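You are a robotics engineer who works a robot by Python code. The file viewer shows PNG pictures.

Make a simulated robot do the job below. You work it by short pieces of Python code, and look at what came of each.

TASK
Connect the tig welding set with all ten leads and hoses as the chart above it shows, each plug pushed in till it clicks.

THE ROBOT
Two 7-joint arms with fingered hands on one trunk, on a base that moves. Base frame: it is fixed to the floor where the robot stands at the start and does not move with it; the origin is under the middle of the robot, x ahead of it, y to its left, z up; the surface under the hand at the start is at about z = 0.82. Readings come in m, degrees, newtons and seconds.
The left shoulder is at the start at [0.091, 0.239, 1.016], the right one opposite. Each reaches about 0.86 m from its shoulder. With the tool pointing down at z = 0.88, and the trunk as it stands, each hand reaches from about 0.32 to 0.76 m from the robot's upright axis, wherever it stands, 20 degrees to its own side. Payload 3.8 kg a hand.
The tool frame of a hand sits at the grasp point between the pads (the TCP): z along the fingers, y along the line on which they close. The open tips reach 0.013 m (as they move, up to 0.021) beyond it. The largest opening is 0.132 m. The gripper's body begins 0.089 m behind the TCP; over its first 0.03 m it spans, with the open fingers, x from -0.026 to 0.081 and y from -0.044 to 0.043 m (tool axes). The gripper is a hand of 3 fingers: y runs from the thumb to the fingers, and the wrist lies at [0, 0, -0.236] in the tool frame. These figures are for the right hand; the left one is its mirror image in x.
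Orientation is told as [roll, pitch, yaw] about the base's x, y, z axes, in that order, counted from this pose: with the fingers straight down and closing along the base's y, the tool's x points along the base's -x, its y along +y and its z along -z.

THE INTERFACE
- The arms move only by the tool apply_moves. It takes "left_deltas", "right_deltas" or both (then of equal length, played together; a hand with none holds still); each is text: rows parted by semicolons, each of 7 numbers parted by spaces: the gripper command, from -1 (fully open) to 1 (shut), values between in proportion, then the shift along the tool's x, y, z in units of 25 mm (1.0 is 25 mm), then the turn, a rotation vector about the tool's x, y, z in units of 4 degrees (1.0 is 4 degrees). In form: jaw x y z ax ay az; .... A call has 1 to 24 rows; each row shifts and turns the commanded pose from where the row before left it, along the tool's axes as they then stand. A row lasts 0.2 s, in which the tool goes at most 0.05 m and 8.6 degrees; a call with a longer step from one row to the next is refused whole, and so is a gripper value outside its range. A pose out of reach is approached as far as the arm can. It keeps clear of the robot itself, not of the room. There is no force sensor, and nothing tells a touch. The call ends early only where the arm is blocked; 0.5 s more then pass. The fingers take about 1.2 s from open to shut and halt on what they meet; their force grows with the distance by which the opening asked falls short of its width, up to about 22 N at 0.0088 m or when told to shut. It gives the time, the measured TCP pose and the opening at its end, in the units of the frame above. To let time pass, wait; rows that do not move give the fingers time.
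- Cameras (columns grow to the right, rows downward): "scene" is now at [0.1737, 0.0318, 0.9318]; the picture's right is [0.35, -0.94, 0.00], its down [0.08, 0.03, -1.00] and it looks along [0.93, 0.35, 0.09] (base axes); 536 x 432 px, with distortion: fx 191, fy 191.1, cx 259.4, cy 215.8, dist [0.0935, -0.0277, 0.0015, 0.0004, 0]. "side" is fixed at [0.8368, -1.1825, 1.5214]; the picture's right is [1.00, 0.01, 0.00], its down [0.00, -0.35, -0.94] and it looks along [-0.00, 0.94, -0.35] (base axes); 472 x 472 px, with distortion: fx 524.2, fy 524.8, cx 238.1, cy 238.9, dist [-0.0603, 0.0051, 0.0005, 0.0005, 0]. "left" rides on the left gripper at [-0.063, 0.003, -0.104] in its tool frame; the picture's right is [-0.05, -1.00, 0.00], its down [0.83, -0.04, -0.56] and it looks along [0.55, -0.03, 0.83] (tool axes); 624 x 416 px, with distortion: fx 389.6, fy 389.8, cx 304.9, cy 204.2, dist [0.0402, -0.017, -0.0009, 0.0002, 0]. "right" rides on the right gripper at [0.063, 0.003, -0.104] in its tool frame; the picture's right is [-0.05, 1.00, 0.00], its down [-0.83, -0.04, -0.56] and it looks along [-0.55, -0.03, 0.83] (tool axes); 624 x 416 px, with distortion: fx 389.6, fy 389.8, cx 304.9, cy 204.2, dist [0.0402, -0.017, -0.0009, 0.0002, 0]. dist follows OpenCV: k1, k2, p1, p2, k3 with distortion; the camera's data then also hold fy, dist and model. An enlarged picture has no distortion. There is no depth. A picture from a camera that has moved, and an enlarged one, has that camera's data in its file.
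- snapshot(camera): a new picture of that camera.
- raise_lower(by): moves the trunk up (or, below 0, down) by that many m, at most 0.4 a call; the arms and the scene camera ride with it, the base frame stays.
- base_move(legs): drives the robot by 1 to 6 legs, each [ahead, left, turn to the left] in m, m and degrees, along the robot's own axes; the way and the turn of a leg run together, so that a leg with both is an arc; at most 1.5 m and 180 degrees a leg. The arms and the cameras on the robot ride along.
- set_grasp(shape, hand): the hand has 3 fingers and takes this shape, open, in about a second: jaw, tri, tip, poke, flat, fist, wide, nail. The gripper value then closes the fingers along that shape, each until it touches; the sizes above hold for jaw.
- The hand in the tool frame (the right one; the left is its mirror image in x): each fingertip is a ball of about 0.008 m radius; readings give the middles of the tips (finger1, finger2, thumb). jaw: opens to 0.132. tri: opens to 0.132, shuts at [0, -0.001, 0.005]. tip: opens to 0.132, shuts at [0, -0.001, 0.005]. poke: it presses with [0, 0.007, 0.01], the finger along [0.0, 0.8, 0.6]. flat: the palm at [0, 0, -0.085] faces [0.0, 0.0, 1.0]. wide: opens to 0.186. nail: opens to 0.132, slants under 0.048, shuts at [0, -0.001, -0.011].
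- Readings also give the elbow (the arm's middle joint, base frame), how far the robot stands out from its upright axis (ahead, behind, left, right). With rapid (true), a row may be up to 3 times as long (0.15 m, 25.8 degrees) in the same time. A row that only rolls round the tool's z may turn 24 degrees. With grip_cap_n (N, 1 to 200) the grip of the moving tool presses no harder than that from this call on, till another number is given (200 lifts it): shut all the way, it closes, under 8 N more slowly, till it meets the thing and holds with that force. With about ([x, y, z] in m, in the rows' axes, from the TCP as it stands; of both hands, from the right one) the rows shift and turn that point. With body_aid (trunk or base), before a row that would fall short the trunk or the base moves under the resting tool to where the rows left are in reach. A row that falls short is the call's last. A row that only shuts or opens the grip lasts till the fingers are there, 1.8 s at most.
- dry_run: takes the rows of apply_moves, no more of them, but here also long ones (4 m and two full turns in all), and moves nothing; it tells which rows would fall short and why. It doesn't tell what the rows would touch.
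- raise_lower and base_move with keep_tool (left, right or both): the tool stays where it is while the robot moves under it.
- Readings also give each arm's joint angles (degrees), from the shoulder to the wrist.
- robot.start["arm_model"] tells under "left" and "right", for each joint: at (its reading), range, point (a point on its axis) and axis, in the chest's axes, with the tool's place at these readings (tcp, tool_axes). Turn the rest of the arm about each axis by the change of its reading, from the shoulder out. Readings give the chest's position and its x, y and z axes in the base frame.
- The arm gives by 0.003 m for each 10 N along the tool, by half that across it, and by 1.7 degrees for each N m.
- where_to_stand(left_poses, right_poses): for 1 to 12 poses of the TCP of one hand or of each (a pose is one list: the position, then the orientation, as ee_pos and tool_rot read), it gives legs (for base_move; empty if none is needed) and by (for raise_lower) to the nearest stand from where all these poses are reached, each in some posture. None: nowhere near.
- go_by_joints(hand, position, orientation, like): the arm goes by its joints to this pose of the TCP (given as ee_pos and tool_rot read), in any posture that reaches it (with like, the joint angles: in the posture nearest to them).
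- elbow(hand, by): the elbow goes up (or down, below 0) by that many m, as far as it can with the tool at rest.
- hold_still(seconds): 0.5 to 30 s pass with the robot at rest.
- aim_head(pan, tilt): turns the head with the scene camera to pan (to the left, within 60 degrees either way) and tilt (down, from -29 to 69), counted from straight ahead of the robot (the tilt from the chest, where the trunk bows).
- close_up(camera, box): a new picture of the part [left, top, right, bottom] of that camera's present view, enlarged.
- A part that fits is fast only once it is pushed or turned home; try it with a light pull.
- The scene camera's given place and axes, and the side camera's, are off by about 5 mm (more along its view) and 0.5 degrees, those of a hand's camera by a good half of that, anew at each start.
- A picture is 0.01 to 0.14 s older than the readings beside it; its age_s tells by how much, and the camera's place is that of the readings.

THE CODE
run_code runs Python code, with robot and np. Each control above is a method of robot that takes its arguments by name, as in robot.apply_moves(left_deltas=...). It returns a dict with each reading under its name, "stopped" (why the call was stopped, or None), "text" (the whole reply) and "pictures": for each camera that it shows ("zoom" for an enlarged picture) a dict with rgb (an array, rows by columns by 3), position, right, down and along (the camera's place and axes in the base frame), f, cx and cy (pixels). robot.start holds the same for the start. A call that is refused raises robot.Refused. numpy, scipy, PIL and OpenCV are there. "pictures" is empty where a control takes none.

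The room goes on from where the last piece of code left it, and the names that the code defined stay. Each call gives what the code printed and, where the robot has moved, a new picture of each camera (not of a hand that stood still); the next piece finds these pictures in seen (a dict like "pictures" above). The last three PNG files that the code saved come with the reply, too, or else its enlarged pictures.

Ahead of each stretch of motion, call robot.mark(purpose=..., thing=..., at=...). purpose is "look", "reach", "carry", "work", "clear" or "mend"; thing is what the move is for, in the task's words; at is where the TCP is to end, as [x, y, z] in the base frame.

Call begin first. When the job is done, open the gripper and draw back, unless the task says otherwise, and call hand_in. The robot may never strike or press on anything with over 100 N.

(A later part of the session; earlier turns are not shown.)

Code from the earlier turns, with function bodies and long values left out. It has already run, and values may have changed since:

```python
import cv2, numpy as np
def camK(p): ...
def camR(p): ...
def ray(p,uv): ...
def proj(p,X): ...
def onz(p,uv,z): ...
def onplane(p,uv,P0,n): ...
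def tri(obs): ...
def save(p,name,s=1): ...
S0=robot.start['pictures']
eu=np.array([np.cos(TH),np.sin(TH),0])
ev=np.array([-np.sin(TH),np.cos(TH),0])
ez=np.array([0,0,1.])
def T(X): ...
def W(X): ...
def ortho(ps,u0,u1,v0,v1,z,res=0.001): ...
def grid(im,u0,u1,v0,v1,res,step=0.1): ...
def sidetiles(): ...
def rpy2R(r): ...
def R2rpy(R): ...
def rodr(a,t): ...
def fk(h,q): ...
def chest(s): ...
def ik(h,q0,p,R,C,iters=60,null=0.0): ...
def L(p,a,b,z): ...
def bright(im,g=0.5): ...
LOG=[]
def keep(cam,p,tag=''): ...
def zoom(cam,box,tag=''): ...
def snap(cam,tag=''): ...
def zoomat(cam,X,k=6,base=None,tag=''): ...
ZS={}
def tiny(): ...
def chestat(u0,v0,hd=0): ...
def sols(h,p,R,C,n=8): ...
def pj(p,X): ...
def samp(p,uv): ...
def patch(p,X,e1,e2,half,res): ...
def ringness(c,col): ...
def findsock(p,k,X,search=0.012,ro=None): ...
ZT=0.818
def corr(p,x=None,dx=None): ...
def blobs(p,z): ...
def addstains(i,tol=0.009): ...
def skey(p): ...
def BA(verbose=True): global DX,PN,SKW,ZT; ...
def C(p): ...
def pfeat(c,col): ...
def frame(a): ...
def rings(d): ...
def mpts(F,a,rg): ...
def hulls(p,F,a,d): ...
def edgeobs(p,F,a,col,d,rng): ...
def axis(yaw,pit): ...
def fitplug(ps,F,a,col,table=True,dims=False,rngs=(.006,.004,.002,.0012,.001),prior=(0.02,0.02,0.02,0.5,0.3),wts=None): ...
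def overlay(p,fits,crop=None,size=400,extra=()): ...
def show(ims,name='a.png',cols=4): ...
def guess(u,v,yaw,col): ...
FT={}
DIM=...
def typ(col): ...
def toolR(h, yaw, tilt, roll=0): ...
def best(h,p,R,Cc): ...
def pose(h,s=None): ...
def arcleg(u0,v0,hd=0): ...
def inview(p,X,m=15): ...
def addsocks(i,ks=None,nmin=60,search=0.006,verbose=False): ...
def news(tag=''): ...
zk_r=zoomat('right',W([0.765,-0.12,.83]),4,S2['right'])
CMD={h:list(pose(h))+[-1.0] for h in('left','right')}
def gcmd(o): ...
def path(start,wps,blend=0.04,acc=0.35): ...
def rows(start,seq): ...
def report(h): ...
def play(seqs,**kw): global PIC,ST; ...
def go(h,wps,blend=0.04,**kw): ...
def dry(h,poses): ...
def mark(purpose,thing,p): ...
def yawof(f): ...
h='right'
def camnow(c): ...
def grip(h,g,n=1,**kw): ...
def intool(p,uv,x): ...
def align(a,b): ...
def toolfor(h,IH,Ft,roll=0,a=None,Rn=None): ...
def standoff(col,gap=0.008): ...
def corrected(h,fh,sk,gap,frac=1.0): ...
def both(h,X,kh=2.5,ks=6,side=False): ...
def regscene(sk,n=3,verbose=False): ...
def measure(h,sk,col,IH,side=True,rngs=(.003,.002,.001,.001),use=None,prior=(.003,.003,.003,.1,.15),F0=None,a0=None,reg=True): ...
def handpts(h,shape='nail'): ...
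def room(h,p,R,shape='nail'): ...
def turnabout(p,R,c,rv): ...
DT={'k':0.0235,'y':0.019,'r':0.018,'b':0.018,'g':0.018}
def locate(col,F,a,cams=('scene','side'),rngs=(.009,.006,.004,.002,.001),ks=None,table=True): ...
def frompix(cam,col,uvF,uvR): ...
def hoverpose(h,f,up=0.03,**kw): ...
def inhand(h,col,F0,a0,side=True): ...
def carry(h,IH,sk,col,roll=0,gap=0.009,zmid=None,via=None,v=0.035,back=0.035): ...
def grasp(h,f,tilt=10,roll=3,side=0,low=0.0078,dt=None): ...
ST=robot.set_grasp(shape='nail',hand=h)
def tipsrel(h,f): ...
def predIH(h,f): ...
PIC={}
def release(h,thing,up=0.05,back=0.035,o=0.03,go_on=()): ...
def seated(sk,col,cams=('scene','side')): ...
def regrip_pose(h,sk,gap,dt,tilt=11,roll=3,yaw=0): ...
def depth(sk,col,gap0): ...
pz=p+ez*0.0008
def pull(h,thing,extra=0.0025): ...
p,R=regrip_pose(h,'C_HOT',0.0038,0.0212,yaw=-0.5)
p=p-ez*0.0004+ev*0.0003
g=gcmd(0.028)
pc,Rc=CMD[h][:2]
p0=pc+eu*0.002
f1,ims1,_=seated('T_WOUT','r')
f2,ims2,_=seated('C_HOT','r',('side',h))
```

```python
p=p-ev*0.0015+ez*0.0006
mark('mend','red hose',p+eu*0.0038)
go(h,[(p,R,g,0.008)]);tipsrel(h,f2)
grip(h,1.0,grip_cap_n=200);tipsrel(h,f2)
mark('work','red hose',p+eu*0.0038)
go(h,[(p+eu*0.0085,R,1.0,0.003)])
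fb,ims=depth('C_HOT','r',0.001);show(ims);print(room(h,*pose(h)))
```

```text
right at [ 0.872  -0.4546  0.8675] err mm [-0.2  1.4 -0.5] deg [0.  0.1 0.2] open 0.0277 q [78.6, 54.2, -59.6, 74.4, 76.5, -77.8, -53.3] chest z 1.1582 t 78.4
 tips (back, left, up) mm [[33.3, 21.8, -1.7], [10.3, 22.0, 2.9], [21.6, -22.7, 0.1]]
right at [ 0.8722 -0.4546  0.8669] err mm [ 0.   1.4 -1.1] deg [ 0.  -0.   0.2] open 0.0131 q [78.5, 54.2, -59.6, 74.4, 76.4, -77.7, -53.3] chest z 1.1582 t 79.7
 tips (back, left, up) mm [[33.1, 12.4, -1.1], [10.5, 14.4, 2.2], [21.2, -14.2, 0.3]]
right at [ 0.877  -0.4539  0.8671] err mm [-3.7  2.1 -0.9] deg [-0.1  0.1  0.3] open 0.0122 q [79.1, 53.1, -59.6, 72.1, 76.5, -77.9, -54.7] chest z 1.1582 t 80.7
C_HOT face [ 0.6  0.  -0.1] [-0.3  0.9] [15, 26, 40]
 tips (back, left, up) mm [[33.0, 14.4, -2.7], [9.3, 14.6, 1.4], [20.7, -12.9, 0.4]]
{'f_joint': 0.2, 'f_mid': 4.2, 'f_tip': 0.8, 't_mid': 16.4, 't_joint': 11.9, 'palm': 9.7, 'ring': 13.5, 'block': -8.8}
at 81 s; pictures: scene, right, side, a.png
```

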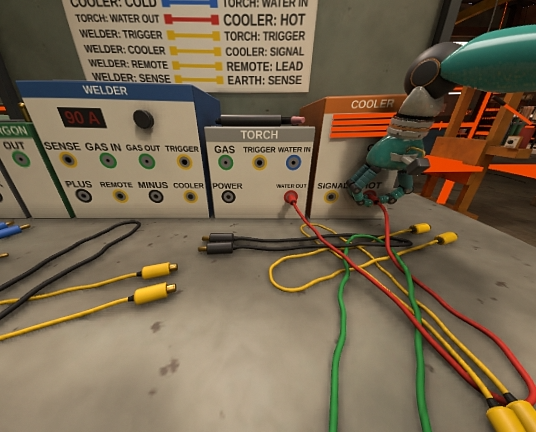

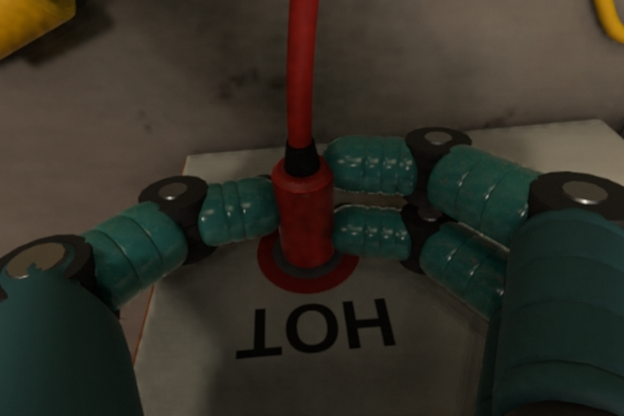

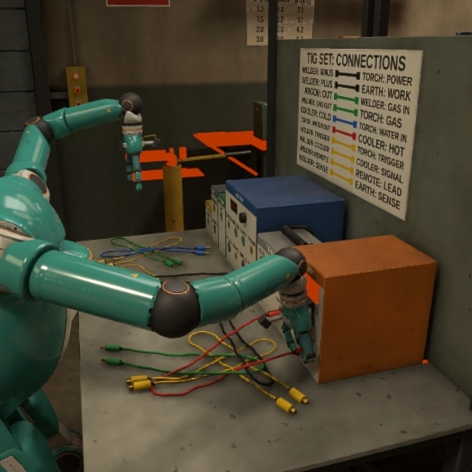

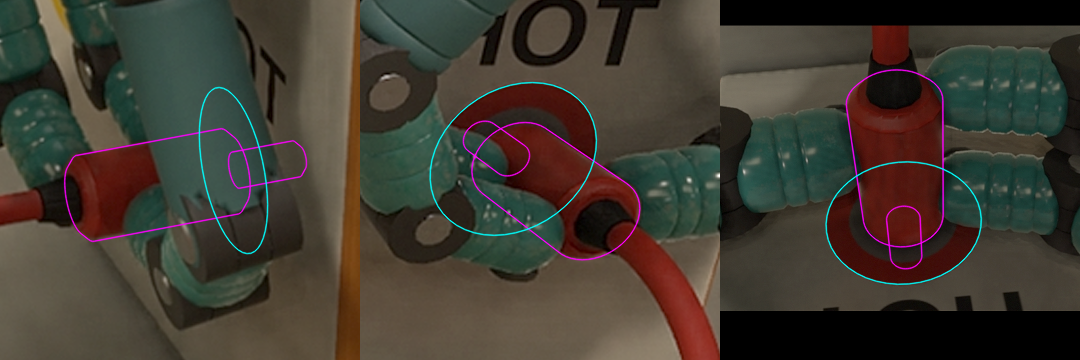

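```python
pull(h,'red hose')
fb,ims=depth('C_HOT','r',0.0)
pY,RY=grasp(h,FT['YDa'])
release(h,'red hose',o=0.05,go_on=[(pY+ez*0.11,RY,gcmd(0.055),0.04)])
print(ST[h+'_fingertips'])
f1,ims1,_=seated('T_WOUT','r');f2,ims2,_=seated('C_HOT','r')
q=C(zoomat('scene',W([0.765,-0.12,.83]),6,camnow('scene')))
show(ims1+ims2);save(bright(q['rgb'],0.55),'b.png',1.5)
```

```text
right at [ 0.8758 -0.4549  0.8663] err mm [ 2.4  1.1 -1.7] deg [-0.1 -0.1  0.2] open 0.0115 q [78.8, 53.7, -59.5, 73.4, 76.3, -77.8, -53.8] chest z 1.1595 t 81.5
C_HOT face [ 1.  0. -0.] [-0.5  0.2] [14, 25, 38]
 tips (back, left, up) mm [[34.6, 13.3, -3.9], [10.5, 13.1, 1.0], [22.2, -14.0, -0.6]]
right at [ 0.7975 -0.5583  0.9262] err mm [ 1.3  0.5 -1.1] deg [0.1 0.1 0. ] open 0.0545 q [74.9, 70.4, -53.9, 91.1, 77.1, -91.5, 11.6] chest z 1.1603 t 84.8
[[0.0118, 0.0356, -0.0063], [-0.0127, 0.0365, -0.0073], [-0.0004, -0.0368, -0.0077]]
T_WOUT face [-0.5 -0.1  0.1] [ 0.9 -0.3] [34, 0]
C_HOT face [0.3 0.1 0.1] [-1.  -0.5] [44, 9]
at 85 s; pictures: scene, right, side, a.png, b.png
```

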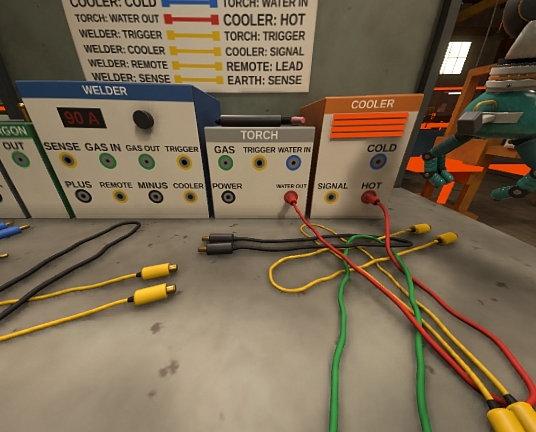

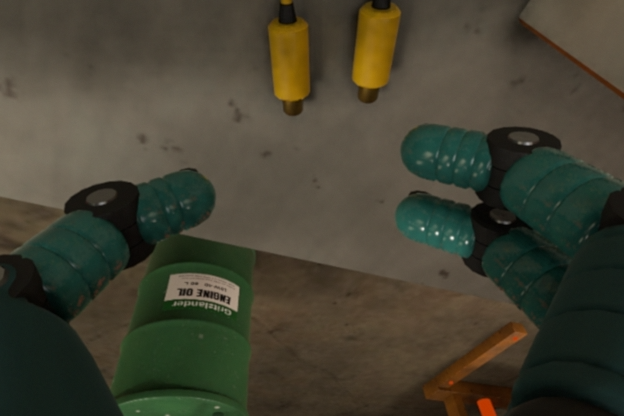

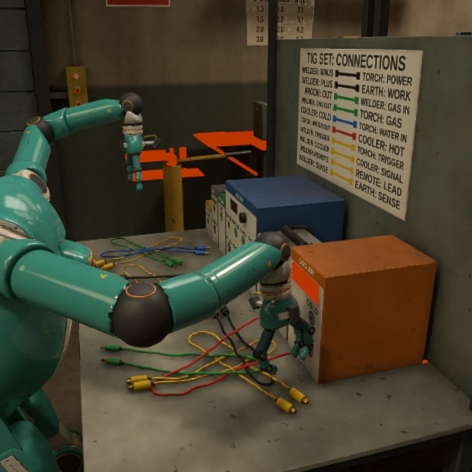

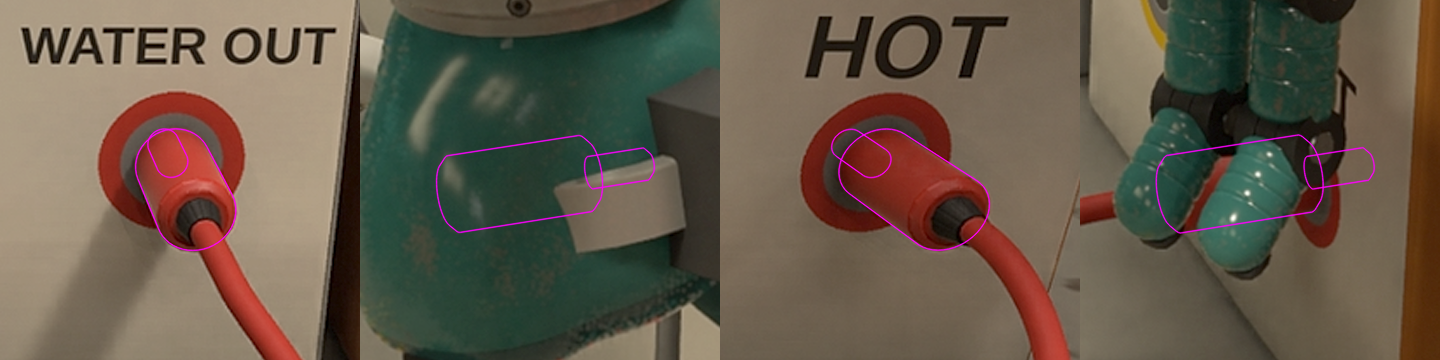

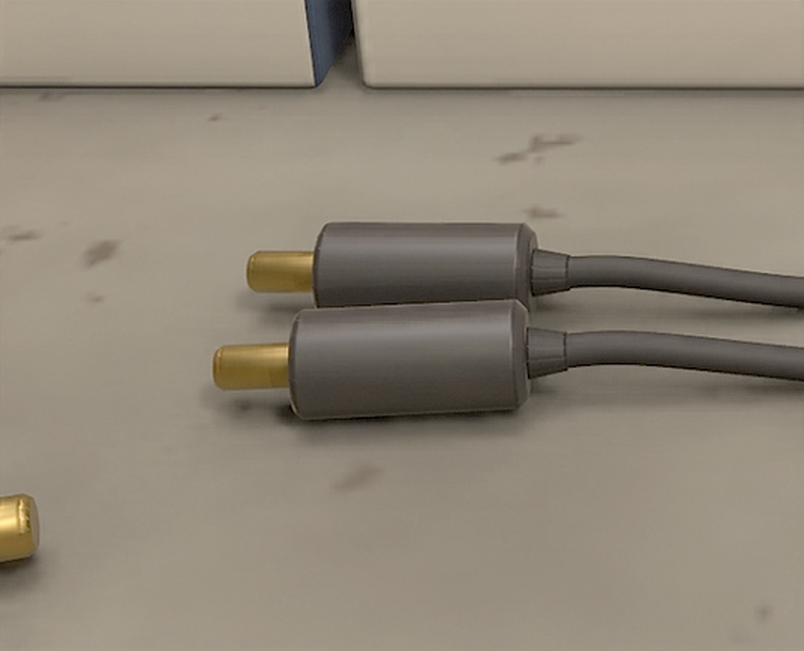

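```python
_pf=pfeat
def pfeat(c,col):
    if col!='k': return _pf(c,col)
    c=np.nan_to_num(c);r,g,b=c[...,0],c[...,1],c[...,2]
    rho=(b+2)/((r+g)/2+2);teal=np.clip((g-r)/(g+5)*8-0.8,0,1)
    return (np.clip(rho,0.8,1.0)-0.8)*1.5*(1-teal)-np.log(r+g+b+40)*0.04
for nm,qq in(('scene',q),('right',C(zk_r))):
    f=FT['K2b'];e1,e2=frame(f['a'])
    for X in(f['F']-f['a']*0.02,f['F']-f['a']*0.02+eu*0.035-ez*0.01,FT['K2a']['F']-f['a']*0.02-eu*0.016-ez*0.01):
        uv=pj(qq,X).astype(int);c=qq['rgb'][uv[1]-4:uv[1]+5,uv[0]-4:uv[0]+5].reshape(-1,3).mean(0);print(nm,c,(c[2]+2)/((c[0]+c[1])/2+2))
for k in('K2a','K2b'):
    f=FT[k];f=fitplug([q,C(zk_r),C(ZS['K2','right1'])],f['F'],f['a'],'k',rngs=(.003,.002,.001,.001),dims=True);FT[k]=f;print(k,f['x'][:3],yawof(f),f['n'],f['x'][5:]*1000)
show([overlay(qq,[FT['K2a'],FT['K2b']],size=500,crop=0.045) for qq in(q,C(zk_r))])
```

```text
scene [39.4815 35.2099 30.5185] 0.8264825855036084
scene [52.9506 46.321  39.3333] 0.8004781829049612
scene [88.5926 78.1605 64.3333] 0.7769503289711517
right [47.2222 45.2099 42.6296] 0.9256177186019715
right [91.4568 84.7901 72.4198] 0.8257534246575342
right [68.9383 62.679  53.3086] 0.8156577150659992
K2a [ 0.7489 -0.107   0.8317] 97.3529088834255 [25, 60, 20] [ 9.012  43.5477  4.3048 16.4406]
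K2b [ 0.7847 -0.104   0.8308] 89.8320300063554 [33, 68, 58] [ 9.195  43.9901  4.3259 16.4095]
at 85 s; pictures: a.png
```

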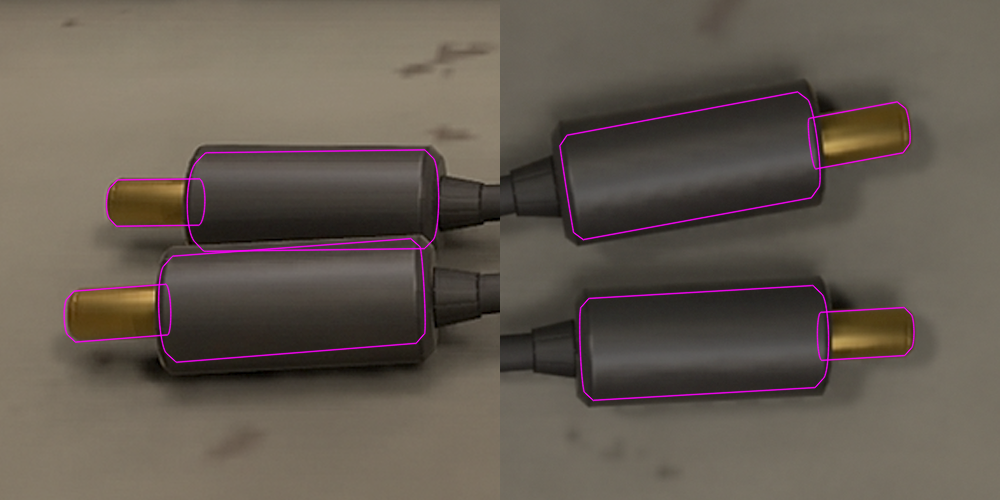

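```python
def pfeat(c,col):
    if col!='k': return _pf(c,col)
    c=np.nan_to_num(c);r,g,b=c[...,0],c[...,1],c[...,2]
    return -np.log(r+g+b+20)*0.35
DIM['k']=dict(r=.0105,L=.046,rp=.0044,Lp=.0152)
for k in('K2a','K2b'):
    f=FT[k];f=fitplug([q,C(zk_r),C(ZS['K2','right1'])],f['F']+f['a']*0.001,f['a'],'k',rngs=(.0012,.001,.0008),dims=True);FT[k]=f;print(k,f['x'][:3],yawof(f),f['n'],f['x'][5:]*1000)
show([overlay(qq,[FT['K2a'],FT['K2b']],size=450,crop=0.045) for qq in(q,C(zk_r))])
Cc=chest(ST);h='left'
p,R=grasp(h,FT['K2a'])
for m,qq,pts in sols(h,p+ez*0.08,R,Cc,12): print(round(m),qq.round(),T(pts[3]).round(2))
for sk in('W_MINUS','T_POWER'):
    print(sk,[(round(m),qq.round().tolist()) for m,qq,pts in sols(h,*regrip_pose(h,sk,0,0.024),Cc,8)[:3]])
```

```text
K2a [ 0.7493 -0.1061  0.8297] 97.2415130170647 [47, 114, 66] [10.7923 45.4965  4.3464 15.5685]
K2b [ 0.7848 -0.1035  0.8306] 89.85808520550091 [92, 113, 83] [10.6225 45.2588  4.3192 15.968 ]
38 [ 114.   35. -102.   86.  101.  -77.   77.] [0.62 0.07 1.24]
34 [ 111.   36.  -97.   86.  -83.   81. -102.] [0.62 0.08 1.23]
33 [110.  36. -96.  86.  96. -82.  78.] [0.62 0.08 1.22]
31 [108.  36. -93.  86.  94. -84.  78.] [0.62 0.08 1.21]
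31 [107.  36. -92.  86.  94. -84.  78.] [0.62 0.08 1.21]
W_MINUS [(48, [91.0, 56.0, -82.0, 74.0, 89.0, -67.0, -52.0]), (44, [93.0, 56.0, -85.0, 74.0, -89.0, 65.0, 128.0]), (37, [79.0, 52.0, -60.0, 73.0, 76.0, -78.0, -53.0])]
T_POWER [(51, [103.0, 35.0, -94.0, 66.0, 95.0, -64.0, -37.0]), (34, [87.0, 32.0, -63.0, 66.0, 70.0, -81.0, -40.0]), (32, [87.0, 32.0, -63.0, 66.0, -110.0, 81.0, 140.0])]
at 85 s; pictures: a.png
```

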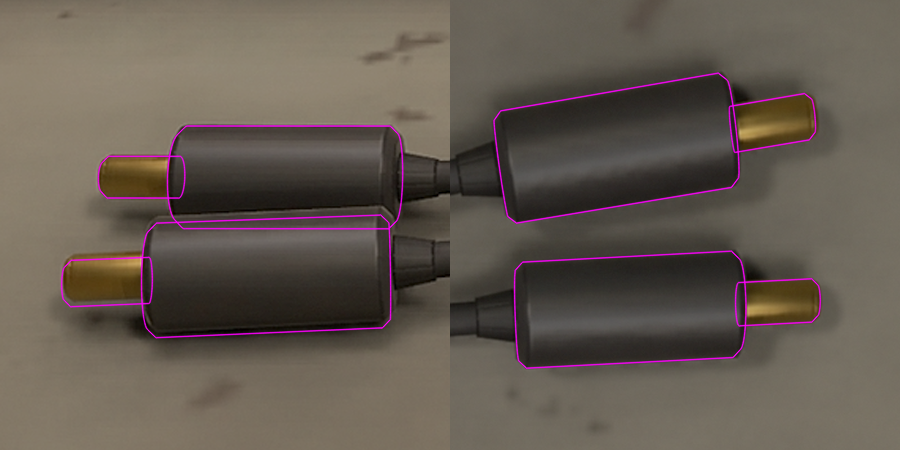

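```python
DIM['k']=dict(r=.0106,L=.0455,rp=.0044,Lp=.0156)
def simjoints(h,q0,q1,n=9):
    c,Rc=chest(ST)
    for t in np.linspace(0,1,n):
        q=np.array(q0)*(1-t)+np.array(q1)*t;tp,Rt,pts,_=fk(h,q);print(round(t,2),'tcp',T(c+Rc@tp).round(2),'wrist',T(c+Rc@pts[5]).round(2),'elbow',T(c+Rc@pts[3]).round(2))
pv=W([0.66,0.02,1.04]);Rv=toolR(h,110,15)
qv,e,_=ik(h,[108,50,-80,90,90,-90,80],pv,Rv,Cc,null=0.3);print(qv.round(),e)
simjoints(h,ST['left_joint angles'],qv);tiny()
```

```text
[ 129.   67. -104.  112.  113.  -90.   83.] 0.00018611776962822792
0.0 tcp [0.61 0.25 1.12] wrist [0.61 0.25 1.35] elbow [0.33 0.34 1.27]
0.12 tcp [0.66 0.11 1.13] wrist [0.63 0.24 1.33] elbow [0.36 0.34 1.25]
0.25 tcp [0.71 0.01 1.22] wrist [0.65 0.22 1.3 ] elbow [0.38 0.34 1.24]
0.38 tcp [ 0.77 -0.03  1.29] wrist [0.67 0.18 1.29] elbow [0.42 0.33 1.23]
0.5 tcp [ 0.84 -0.04  1.31] wrist [0.68 0.14 1.28] elbow [0.45 0.32 1.24]
0.62 tcp [ 0.89 -0.04  1.25] wrist [0.69 0.09 1.27] elbow [0.48 0.3  1.25]
0.75 tcp [ 0.87 -0.04  1.14] wrist [0.69 0.04 1.27] elbow [0.5  0.27 1.27]
0.88 tcp [ 0.79 -0.02  1.05] wrist [ 0.69 -0.    1.27] elbow [0.52 0.24 1.3 ]
1.0 tcp [0.66 0.02 1.04] wrist [ 0.68 -0.04  1.27] elbow [0.53 0.21 1.33]
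at 85 s; pictures: t.png
```

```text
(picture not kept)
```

```python
pv=W([0.61,0.03,1.06]);Rv=toolR(h,105,10)
qv,e,_=ik(h,[108,50,-80,90,90,-90,80],pv,Rv,Cc,null=0.3);print(qv.round(),e)
simjoints(h,ST['left_joint angles'],qv,7)
mark('reach','black lead',pv)
ST=robot.go_by_joints(hand=h,position=[float(x) for x in pv],orientation=[float(x) for x in R2rpy(Rv)],like=[float(x) for x in qv])
print(ST['stopped']);CMD[h]=[pv,Rv,-1.0];report(h)
ST=robot.set_grasp(shape='nail',hand=h);print(ST[h+'_fingertips']);PIC.clear()
p,R=grasp(h,FT['K2a'])
dry(h,[(p+ez*0.06,R),(p,R),(p+ez*0.06,R),regrip_pose(h,'W_MINUS',0.05,0.024),regrip_pose(h,'W_MINUS',0,0.024),(p+ez*0.06,R),regrip_pose(h,'T_POWER',0,0.024)])
```

```text
[131.  78. -99. 124. 115. -89.  83.] 0.0001644317998478193
0.0 tcp [0.61 0.25 1.12] wrist [0.61 0.25 1.35] elbow [0.33 0.34 1.27]
0.17 tcp [0.66 0.06 1.16] wrist [0.62 0.23 1.33] elbow [0.36 0.34 1.25]
0.33 tcp [ 0.71 -0.03  1.28] wrist [0.64 0.19 1.31] elbow [0.39 0.34 1.25]
0.5 tcp [ 0.79 -0.04  1.34] wrist [0.65 0.14 1.3 ] elbow [0.42 0.33 1.25]
0.67 tcp [ 0.84 -0.04  1.25] wrist [0.65 0.08 1.3 ] elbow [0.45 0.31 1.27]
0.83 tcp [ 0.78 -0.03  1.11] wrist [0.64 0.03 1.29] elbow [0.47 0.28 1.3 ]
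1.0 tcp [0.61 0.03 1.06] wrist [ 0.62 -0.01  1.29] elbow [0.48 0.25 1.33]
None
left at [0.6102 0.0308 1.0596] err mm [ 0.2  0.8 -0.4] deg [-0.1 -0.   0.2] open 0.132 q [131.3, 77.9, -98.7, 124.4, 115.0, -89.7, 82.5] chest z 1.1596 t 90.2
[[-0.0126, 0.0745, 0.0054], [0.013, 0.0738, 0.0049], [-0.0001, -0.0753, 0.0035]]
every row is in reach
left fingertips at the last pose, as now bent (base frame): [[0.884, 0.061, 0.864], [0.906, 0.068, 0.869], [0.851, 0.207, 0.86]]
at 91 s; pictures: scene, left, side
```

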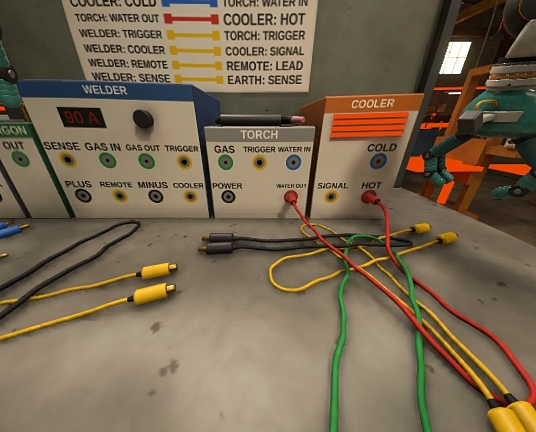

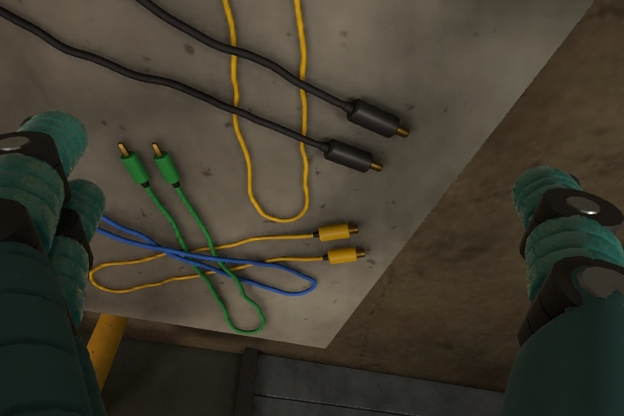

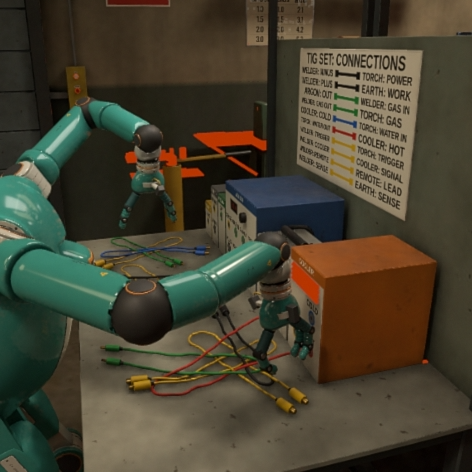

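```python
PIC.update(news());n1=len(LOG)
for box in([100,0,310,140],[290,0,500,140],[100,130,310,270],[290,130,500,270]): zoom(h,box)
for i in range(n1,len(LOG)): addstains(i,0.006)
def digitpose(h,tip,X,yaw,tilt=0,roll=0):
    R=toolR(h,yaw,tilt,roll);return W(X)-R@np.array(tip),R
tipW=[-0.012,0.047,0.005]   # rear finger of the left hand at 0.078
g=gcmd(0.078)
p,R=digitpose(h,tipW,[0.7665,-0.094,ZT+0.0128],97,0,-12)
mark('reach','black lead',p)
go(h,[(p+ez*0.075,R,g),(p+ez*0.028,R,g,0.025)],blend=0.06);PIC.clear();print(ST[h+'_fingertips'])
n1=len(LOG);camnow(h)
for box in([100,100,410,307],[250,100,560,307],[130,210,470,416]): zoom(h,box)
for i in range(n1+1,len(LOG)): addstains(i,0.006)
BA()
fa,ims=locate('k',FT['K2a']['F'],FT['K2a']['a'],cams=(h,),rngs=(.002,.001,.001))
fb,ims2=locate('k',FT['K2b']['F'],FT['K2b']['a'],cams=(h,),rngs=(.002,.001,.001));show(ims+ims2)
print([T(pose(h)[0]+pose(h)[1]@t) for t in ST[h+'_fingertips']])
```

```text
left at [ 0.7209 -0.0889  0.8744] err mm [ 0.5 -1.3 -0.5] deg [-0.2 -0.  -0. ] open 0.0778 q [106.6, 47.1, -100.4, 88.3, 113.1, -71.8, 62.4] chest z 1.1604 t 93.2
[[-0.0119, 0.0467, 0.0048], [0.0115, 0.0467, 0.0046], [-0.0006, -0.0481, 0.0045]]
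scene [ 3.5 -0.2  4. ] [-0.21 -0.11 -0.02] +- [0.7 1.1 0.7]
side [-1.3  1.8  0.9] [ 0.16 -0.01  0.27] +- [2.1 1.9 2.5]
left [-0.7 -1.2  0.5] [ 0.02 -0.16  0.04] +- [1.  1.2 1.2]
right [ 0.1  1.8 -1.7] [ 0.05 -0.11  0.24] +- [0.6 0.9 1. ]
table,u,slope,lo,hi [0.8195 0.8953 0.0012 0.8795 0.9598] +- [0.001  0.0006 0.0012 0.001  0.001 ] stains 20 84 res 0.33 [0.33 0.62]
k face [ 0.7503 -0.1059  0.8302] yaw 95.1 pitch 0.1 [81]
k face [ 0.7852 -0.1029  0.8303] yaw 89.8 pitch -0.0 [78]
[array([ 0.7667, -0.0953,  0.86  ]), array([ 0.7639, -0.0721,  0.8602]), array([ 0.6733, -0.0952,  0.88  ])]
at 93 s; pictures: scene, left, side, a.png
```

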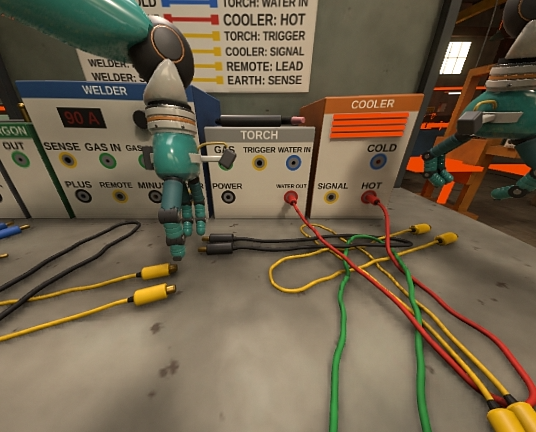

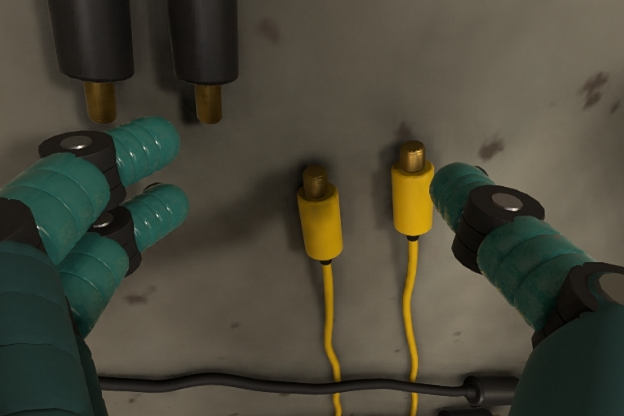

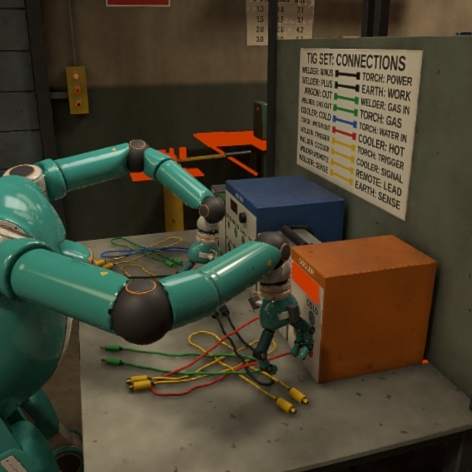

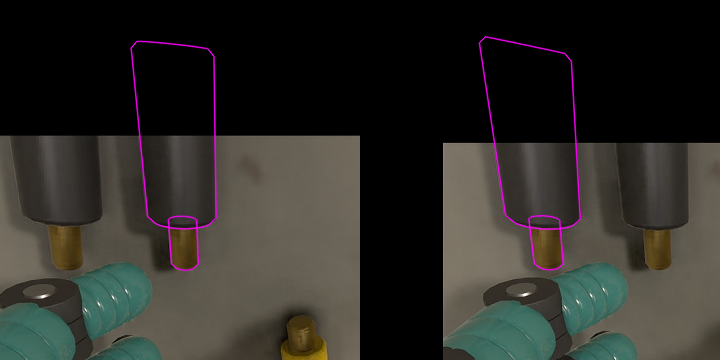

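```python
zb=ZT+0.0128
p0,R0w=digitpose(h,tipW,[0.7665,-0.0928,zb],97,0,-12)
p1,R1w=digitpose(h,tipW,[0.752,-0.0975,zb],101,0,-12)
p2,R2w=digitpose(h,tipW,[0.712,-0.111,zb],114,0,-11)
fp=dict(FT['K2a']);fp['a']=axis(np.radians(117),0);fp['F']=W([0.7055,-0.124,ZT+0.0106])
DT['k']=0.0245
pg,Rg=grasp(h,fp);g2=gcmd(0.032)
mark('reach','black lead',pg)
go(h,[(p0,R0w,g,0.01),(p1,R1w,g,0.008),(p2,R2w,g,0.012),(p2+ez*0.02,R2w,g,0.015),(pg+ez*0.035,Rg,g2,0.012)],blend=0.005);PIC.clear()
print(ST[h+'_fingertips'])
show([bright(zoomat('scene',fp['F'],5,camnow('scene'))['rgb'],0.7)])
```

```text
left at [ 0.7167 -0.1438  0.8531] err mm [ 0.3 -0.2  0.1] deg [-0.1 -0.1  0. ] open 0.0351 q [113.0, 32.2, -107.4, 88.5, 103.6, -69.8, 100.6] chest z 1.1607 t 96.8
[[-0.0116, 0.0226, -0.0115], [0.0118, 0.0244, -0.0107], [-0.0003, -0.0257, -0.012]]
at 97 s; pictures: scene, left, side, a.png
```

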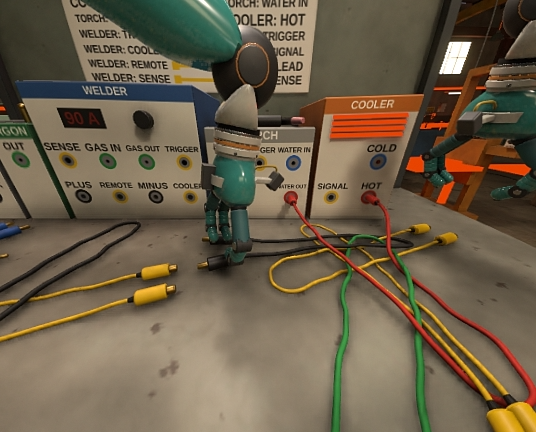

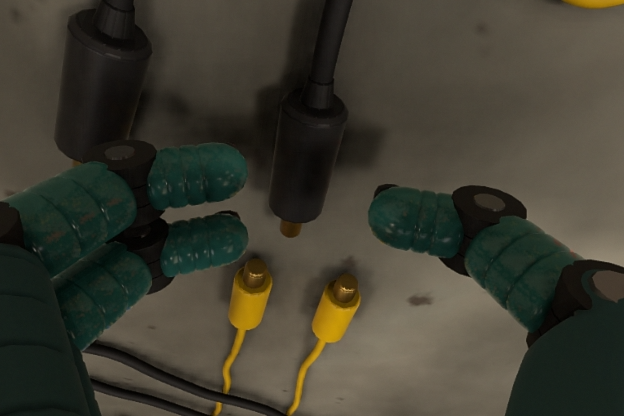

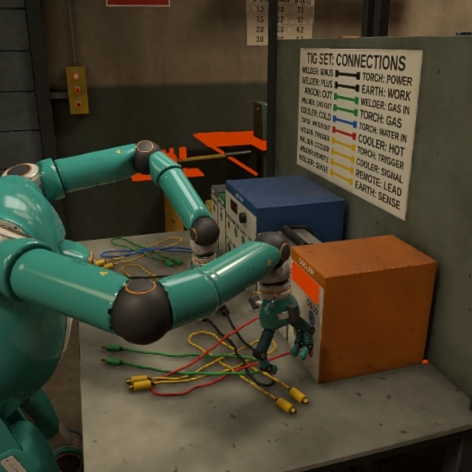

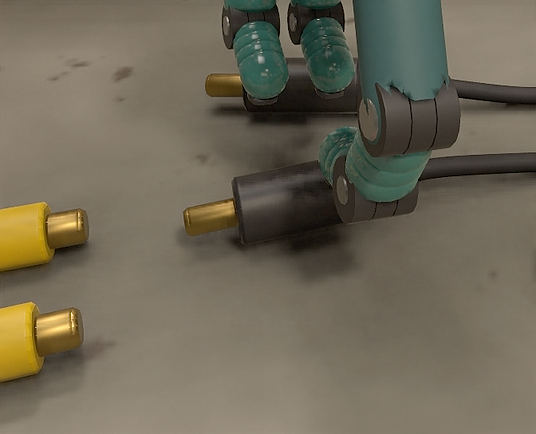

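```python
DT.update(k=0.028,y=0.021,r=0.020,b=0.020,g=0.020)
f,ims=locate('k',*frompix(h,'k',(295,205),(314,105)),cams=(h,'scene'),rngs=(.003,.002,.001,.001));FT['K2a']=f
def clearance(h,p,R,other,opening):
    o=opening/2+0.008;sx=1
    pts={'f':[[x,o+0.020,-0.0185] for x in(-.0215,-.012,0,.012,.0215)],'t':[[x,-o-0.023,-0.015] for x in(-.0095,0,.0095)]};out={}
    for k,v in pts.items():
        X=p+np.array(v)@R.T;s=np.clip((X-other['F'])@other['a'],-other['d']['L'],0)
        out[k]=round(float((np.linalg.norm(X-other['F']-s[:,None]*other['a'],axis=1).min()-0.0095-other['d']['r'])*1000),1)
    return out
p,R=grasp(h,f);print(clearance(h,p,R,FT['K2b'],0.031));show(ims)
```

```text
k face [ 0.7083 -0.1178  0.831 ] yaw 110.0 pitch 0.4 [60, 65]
{'f': -1.2, 't': 88.8}
at 97 s; pictures: a.png
```

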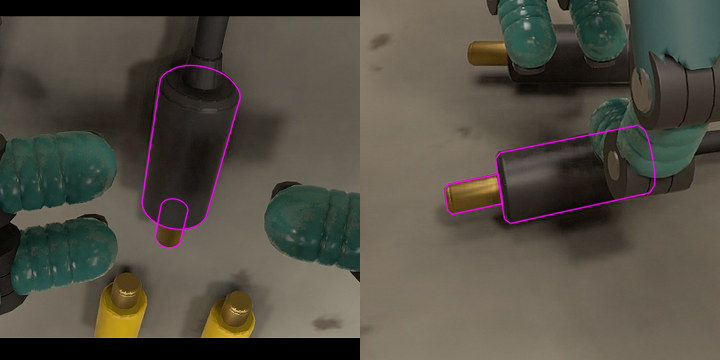

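```python
def descend(h,f,thing,o,**kw):
    p,R=grasp(h,f,**kw);g=gcmd(o);mark('reach',thing,p)
    go(h,[(p+ez*0.022,R,g,0.02),(p,R,g,0.008)],blend=0.01);tipsrel(h,f);return p,R
def close(h,f,cap=9):
    grip(h,1.0,grip_cap_n=cap);tipsrel(h,f);return predIH(h,f)
def viaR(h,IH,yaw,roll=0):
    Rn=toolR(h,yaw,12,roll);return align(Rn@IH[1],axis(np.radians(yaw),0))@Rn
p,R=descend(h,f,'black lead',0.031,side=0.002)
IH=close(h,f,10);sk='W_MINUS';col='k'
mark('carry','black lead',SKW[sk]-eu*0.028)
carry(h,IH,sk,col,roll=0,via=[(p+ez*0.04,R),(W([0.72,-0.04,0.885]),viaR(h,IH,75)),(W([0.75,0.045,0.88]),viaR(h,IH,30))],back=0.025)
fh,IH,pcs=measure(h,sk,col,IH,rngs=(.004,.003,.002,.001,.001));tipsrel(h,fh)
```

```text
left at [ 0.7157 -0.1425  0.8202] err mm [-0.4  0.   1.5] deg [-0.  -0.1  0.2] open 0.0311 q [111.0, 30.1, -109.8, 87.9, 100.4, -66.7, 96.1] chest z 1.159 t 98.3
 tips (back, left, up) mm [[39.1, -20.6, -0.1], [15.8, -20.8, 3.5], [28.7, 27.3, 0.1]]
left at [ 0.7164 -0.1444  0.8189] err mm [ 0.4 -1.9  0.2] deg [-0.  -0.1  0.3] open 0.0185 q [111.0, 30.1, -109.8, 87.9, 100.3, -66.6, 96.1] chest z 1.159 t 99.4
 tips (back, left, up) mm [[42.1, -13.1, -2.1], [17.7, -13.4, 1.7], [30.6, 21.5, 0.1]]
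left at [0.8422 0.0434 0.8668] err mm [-0.7 -0.2 -0.9] deg [ 0.1  0.2 -0.1] open 0.0158 q [104.2, 57.5, -105.1, 81.8, 98.3, -57.3, -46.0] chest z 1.1613 t 103.6
[[-0.0125, 0.0149, -0.0114], [0.0121, 0.0151, -0.0105], [-0.0003, -0.0187, -0.0113]]
 left shift [0.4 1.7 0.9] n102 r[16.84 11.85];
tip-socket [-9.2  2.1  0.2] face [-24.7   1.4  -0.1] yaw,pitch [2.4 1.1] [64, 60, 0] sd [0.3 0.1 0.2] [0.3 0.3]
in tool [ 0.0301 -0.0026 -0.0076] [ 0.9876 -0.0449  0.1504] was [ 0.0295 -0.001  -0.0068] [0.9849 0.     0.1733]
 tips (back, left, up) mm [[43.4, -15.6, -2.7], [19.0, -16.9, 0.1], [29.9, 17.4, -0.9]]
at 104 s; pictures: scene, left, side, a.png
```

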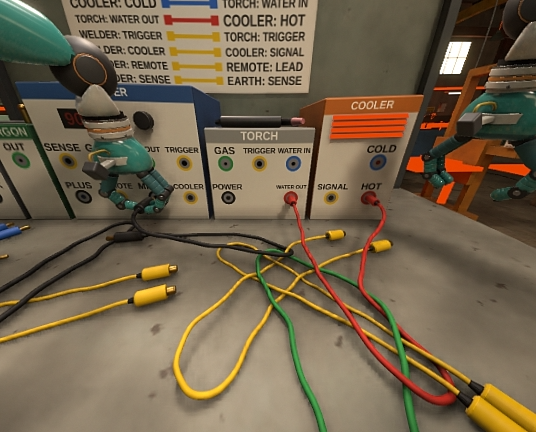

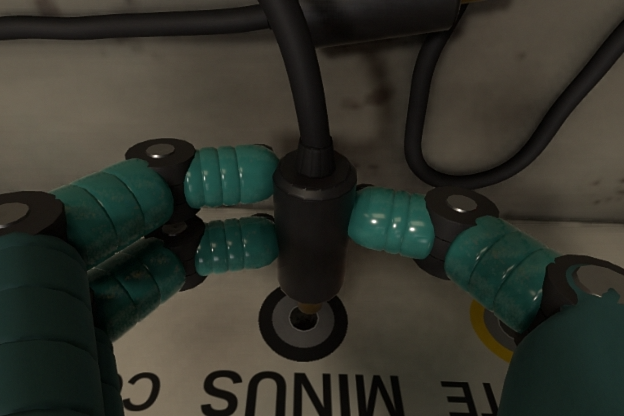

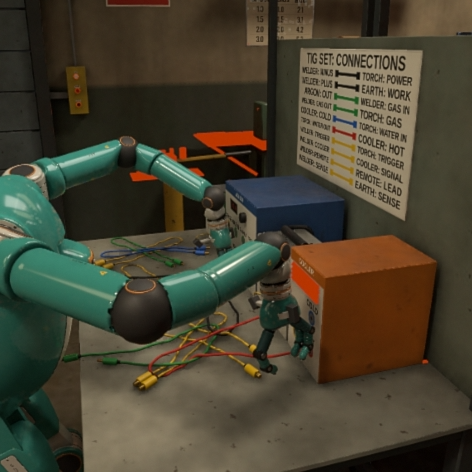

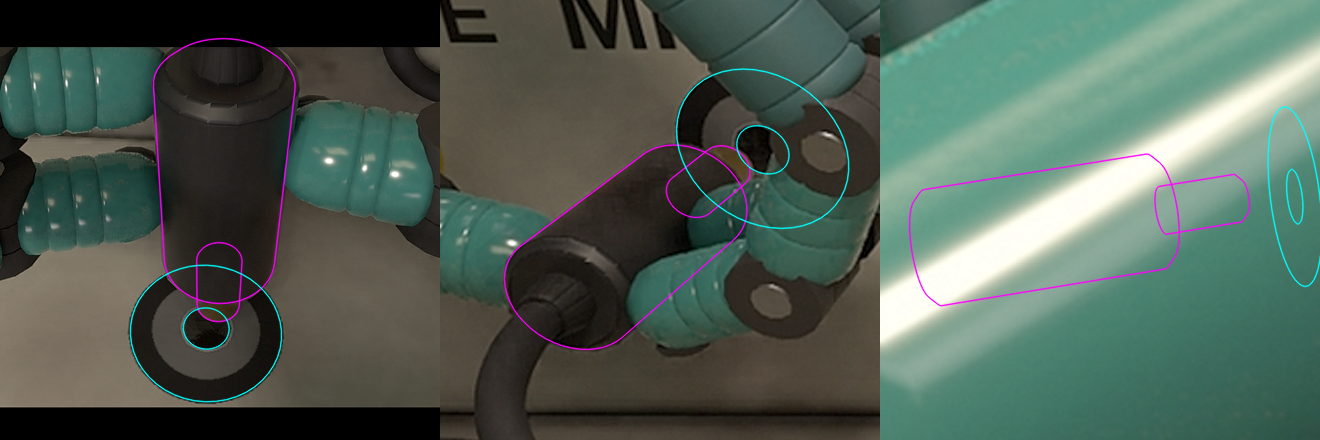

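```python
def survey(name='b.png',u0=0.36,u1=0.9,v0=-0.68,v1=0.58,cams=('side','scene'),res=0.0011):
    ims=[]
    for c in cams:
        n=len(LOG);base=S0['side'] if c=='side' else camnow(c);ps=[]
        if c=='side':
            for y in (225,295,365):
                for x in (60,140,220):
                    ps.append(corr(zoom('side',[x,y,x+95,y+95])))
        else:
            ps=[C(base)]
            for y in (200,310):
                for x in (0,125,250,375): ps.append(C(zoom(c,[x,y,x+160,y+122])))
        del LOG[n+(1 if c!='side' and len(LOG)>n and 'dist' in LOG[n] else 0):]
        ims.append(grid(bright(ortho(ps,u0,u1,v0,v1,ZT+0.006,res),0.75),u0,u1,v0,v1,res))
    save(np.vstack(ims),name)
p2,R2=corrected(h,fh,sk,0.002)
mark('work','black lead',p2+eu*0.018)
go(h,[(p2,R2,1.0,0.004)]);PIC.clear()
fh,IH,pcs=measure(h,sk,col,IH,side=False);tipsrel(h,fh)
survey()
```

```text
left at [0.8501 0.0427 0.8675] err mm [ 0.4 -0.7 -0.8] deg [ 0.1 -0.3  0. ] open 0.0158 q [103.5, 56.4, -104.0, 78.6, 100.1, -58.5, -51.1] chest z 1.1614 t 104.5
 left shift [ 0.1 -0.4  0.1] n98 r[16.86 11.83];
tip-socket [-1.9  0.4  0.4] face [-17.5   0.4   0.2] yaw,pitch [-0.   0.6] [61, 54] sd [0.3 0.1 0.2] [0.3 0.3]
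in tool [ 0.0292 -0.0035 -0.0077] [ 0.9883 -0.042   0.1469] was [ 0.0301 -0.0026 -0.0076] [ 0.9876 -0.0449  0.1504]
 tips (back, left, up) mm [[42.5, -16.6, -2.5], [18.1, -17.8, 0.2], [29.0, 16.4, -0.8]]
at 105 s; pictures: scene, left, side, a.png, b.png
```

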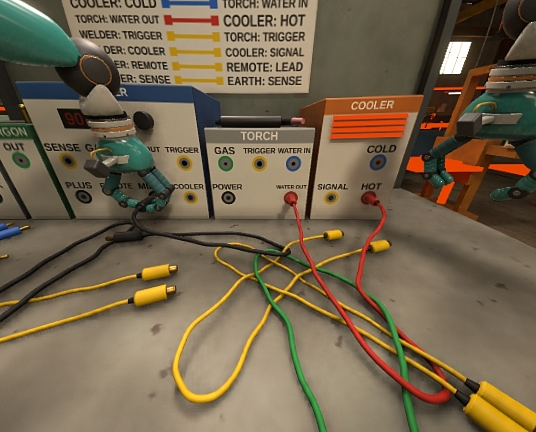

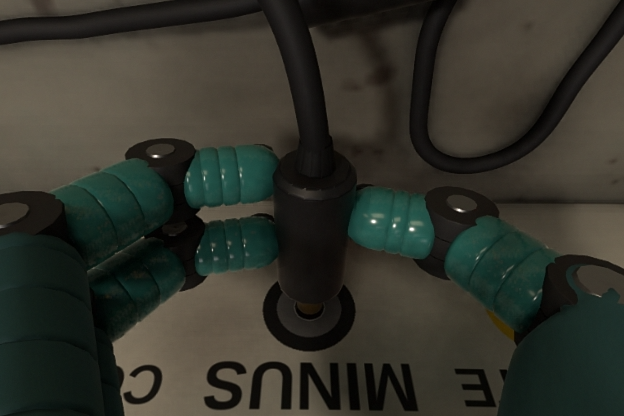

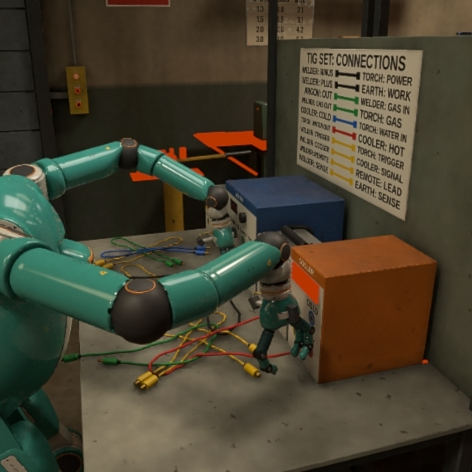

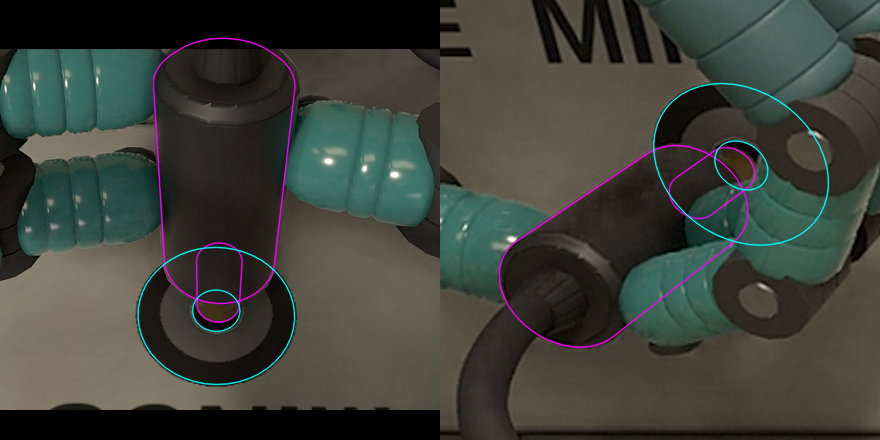

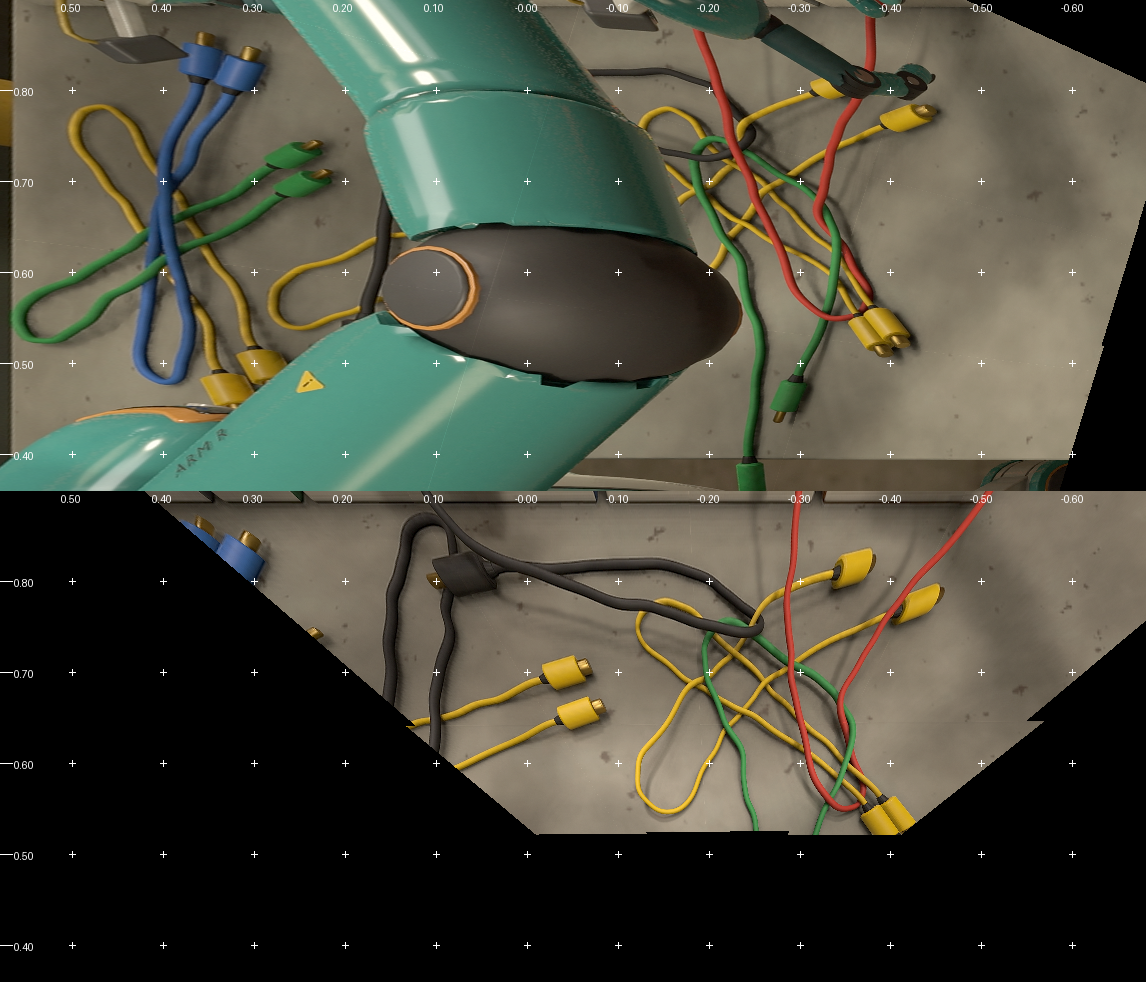

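```python
def insert(h,fh,sk,col,thing,over=0.0045,enter=0.005):
    p2,R2=corrected(h,fh,sk,0.0012);Lp=DIM[col]['Lp'];home=p2+eu*(0.0012+Lp)
    mark('work',thing,home)
    go(h,[(p2,R2,1.0,0.002),(p2+eu*(0.0012+enter),R2,1.0,0.004)],blend=0.0005)
    e=T(pose(h)[0]-CMD[h][0])[0]
    if e<-0.0032: print('pin did not enter freely',e);return False
    go(h,[(home+eu*over,R2,1.0,0.0035)],grip_cap_n=200);return True
insert(h,fh,sk,col,'black lead')
fb,ims=depth(sk,col,0.001);show(ims);print(room(h,*pose(h)))
```

```text
left at [0.8551 0.0424 0.8691] err mm [-1.4 -0.6  0.7] deg [ 0.2 -0.  -0.2] open 0.0157 q [103.0, 55.0, -103.2, 75.5, 101.5, -59.8, -53.4] chest z 1.1613 t 105.4
left at [0.8663 0.0425 0.8668] err mm [-5.2 -0.5 -1.6] deg [ 0.2  0.1 -0.1] open 0.0151 q [104.0, 53.3, -104.4, 71.7, 103.9, -59.9, -55.9] chest z 1.1603 t 106.8
W_MINUS face [-0.8  0.   0. ] [0.7 0.7] [2, 42, 34]
 tips (back, left, up) mm [[42.2, -15.7, -3.6], [18.5, -16.2, 0.3], [28.8, 15.6, -0.3]]
{'f_joint': 11.7, 'f_mid': 14.4, 'f_tip': 11.4, 't_mid': 21.5, 't_joint': 19.5, 'palm': 14.5, 'ring': 16.8, 'block': -3.9}
at 107 s; pictures: scene, left, side, a.png
```

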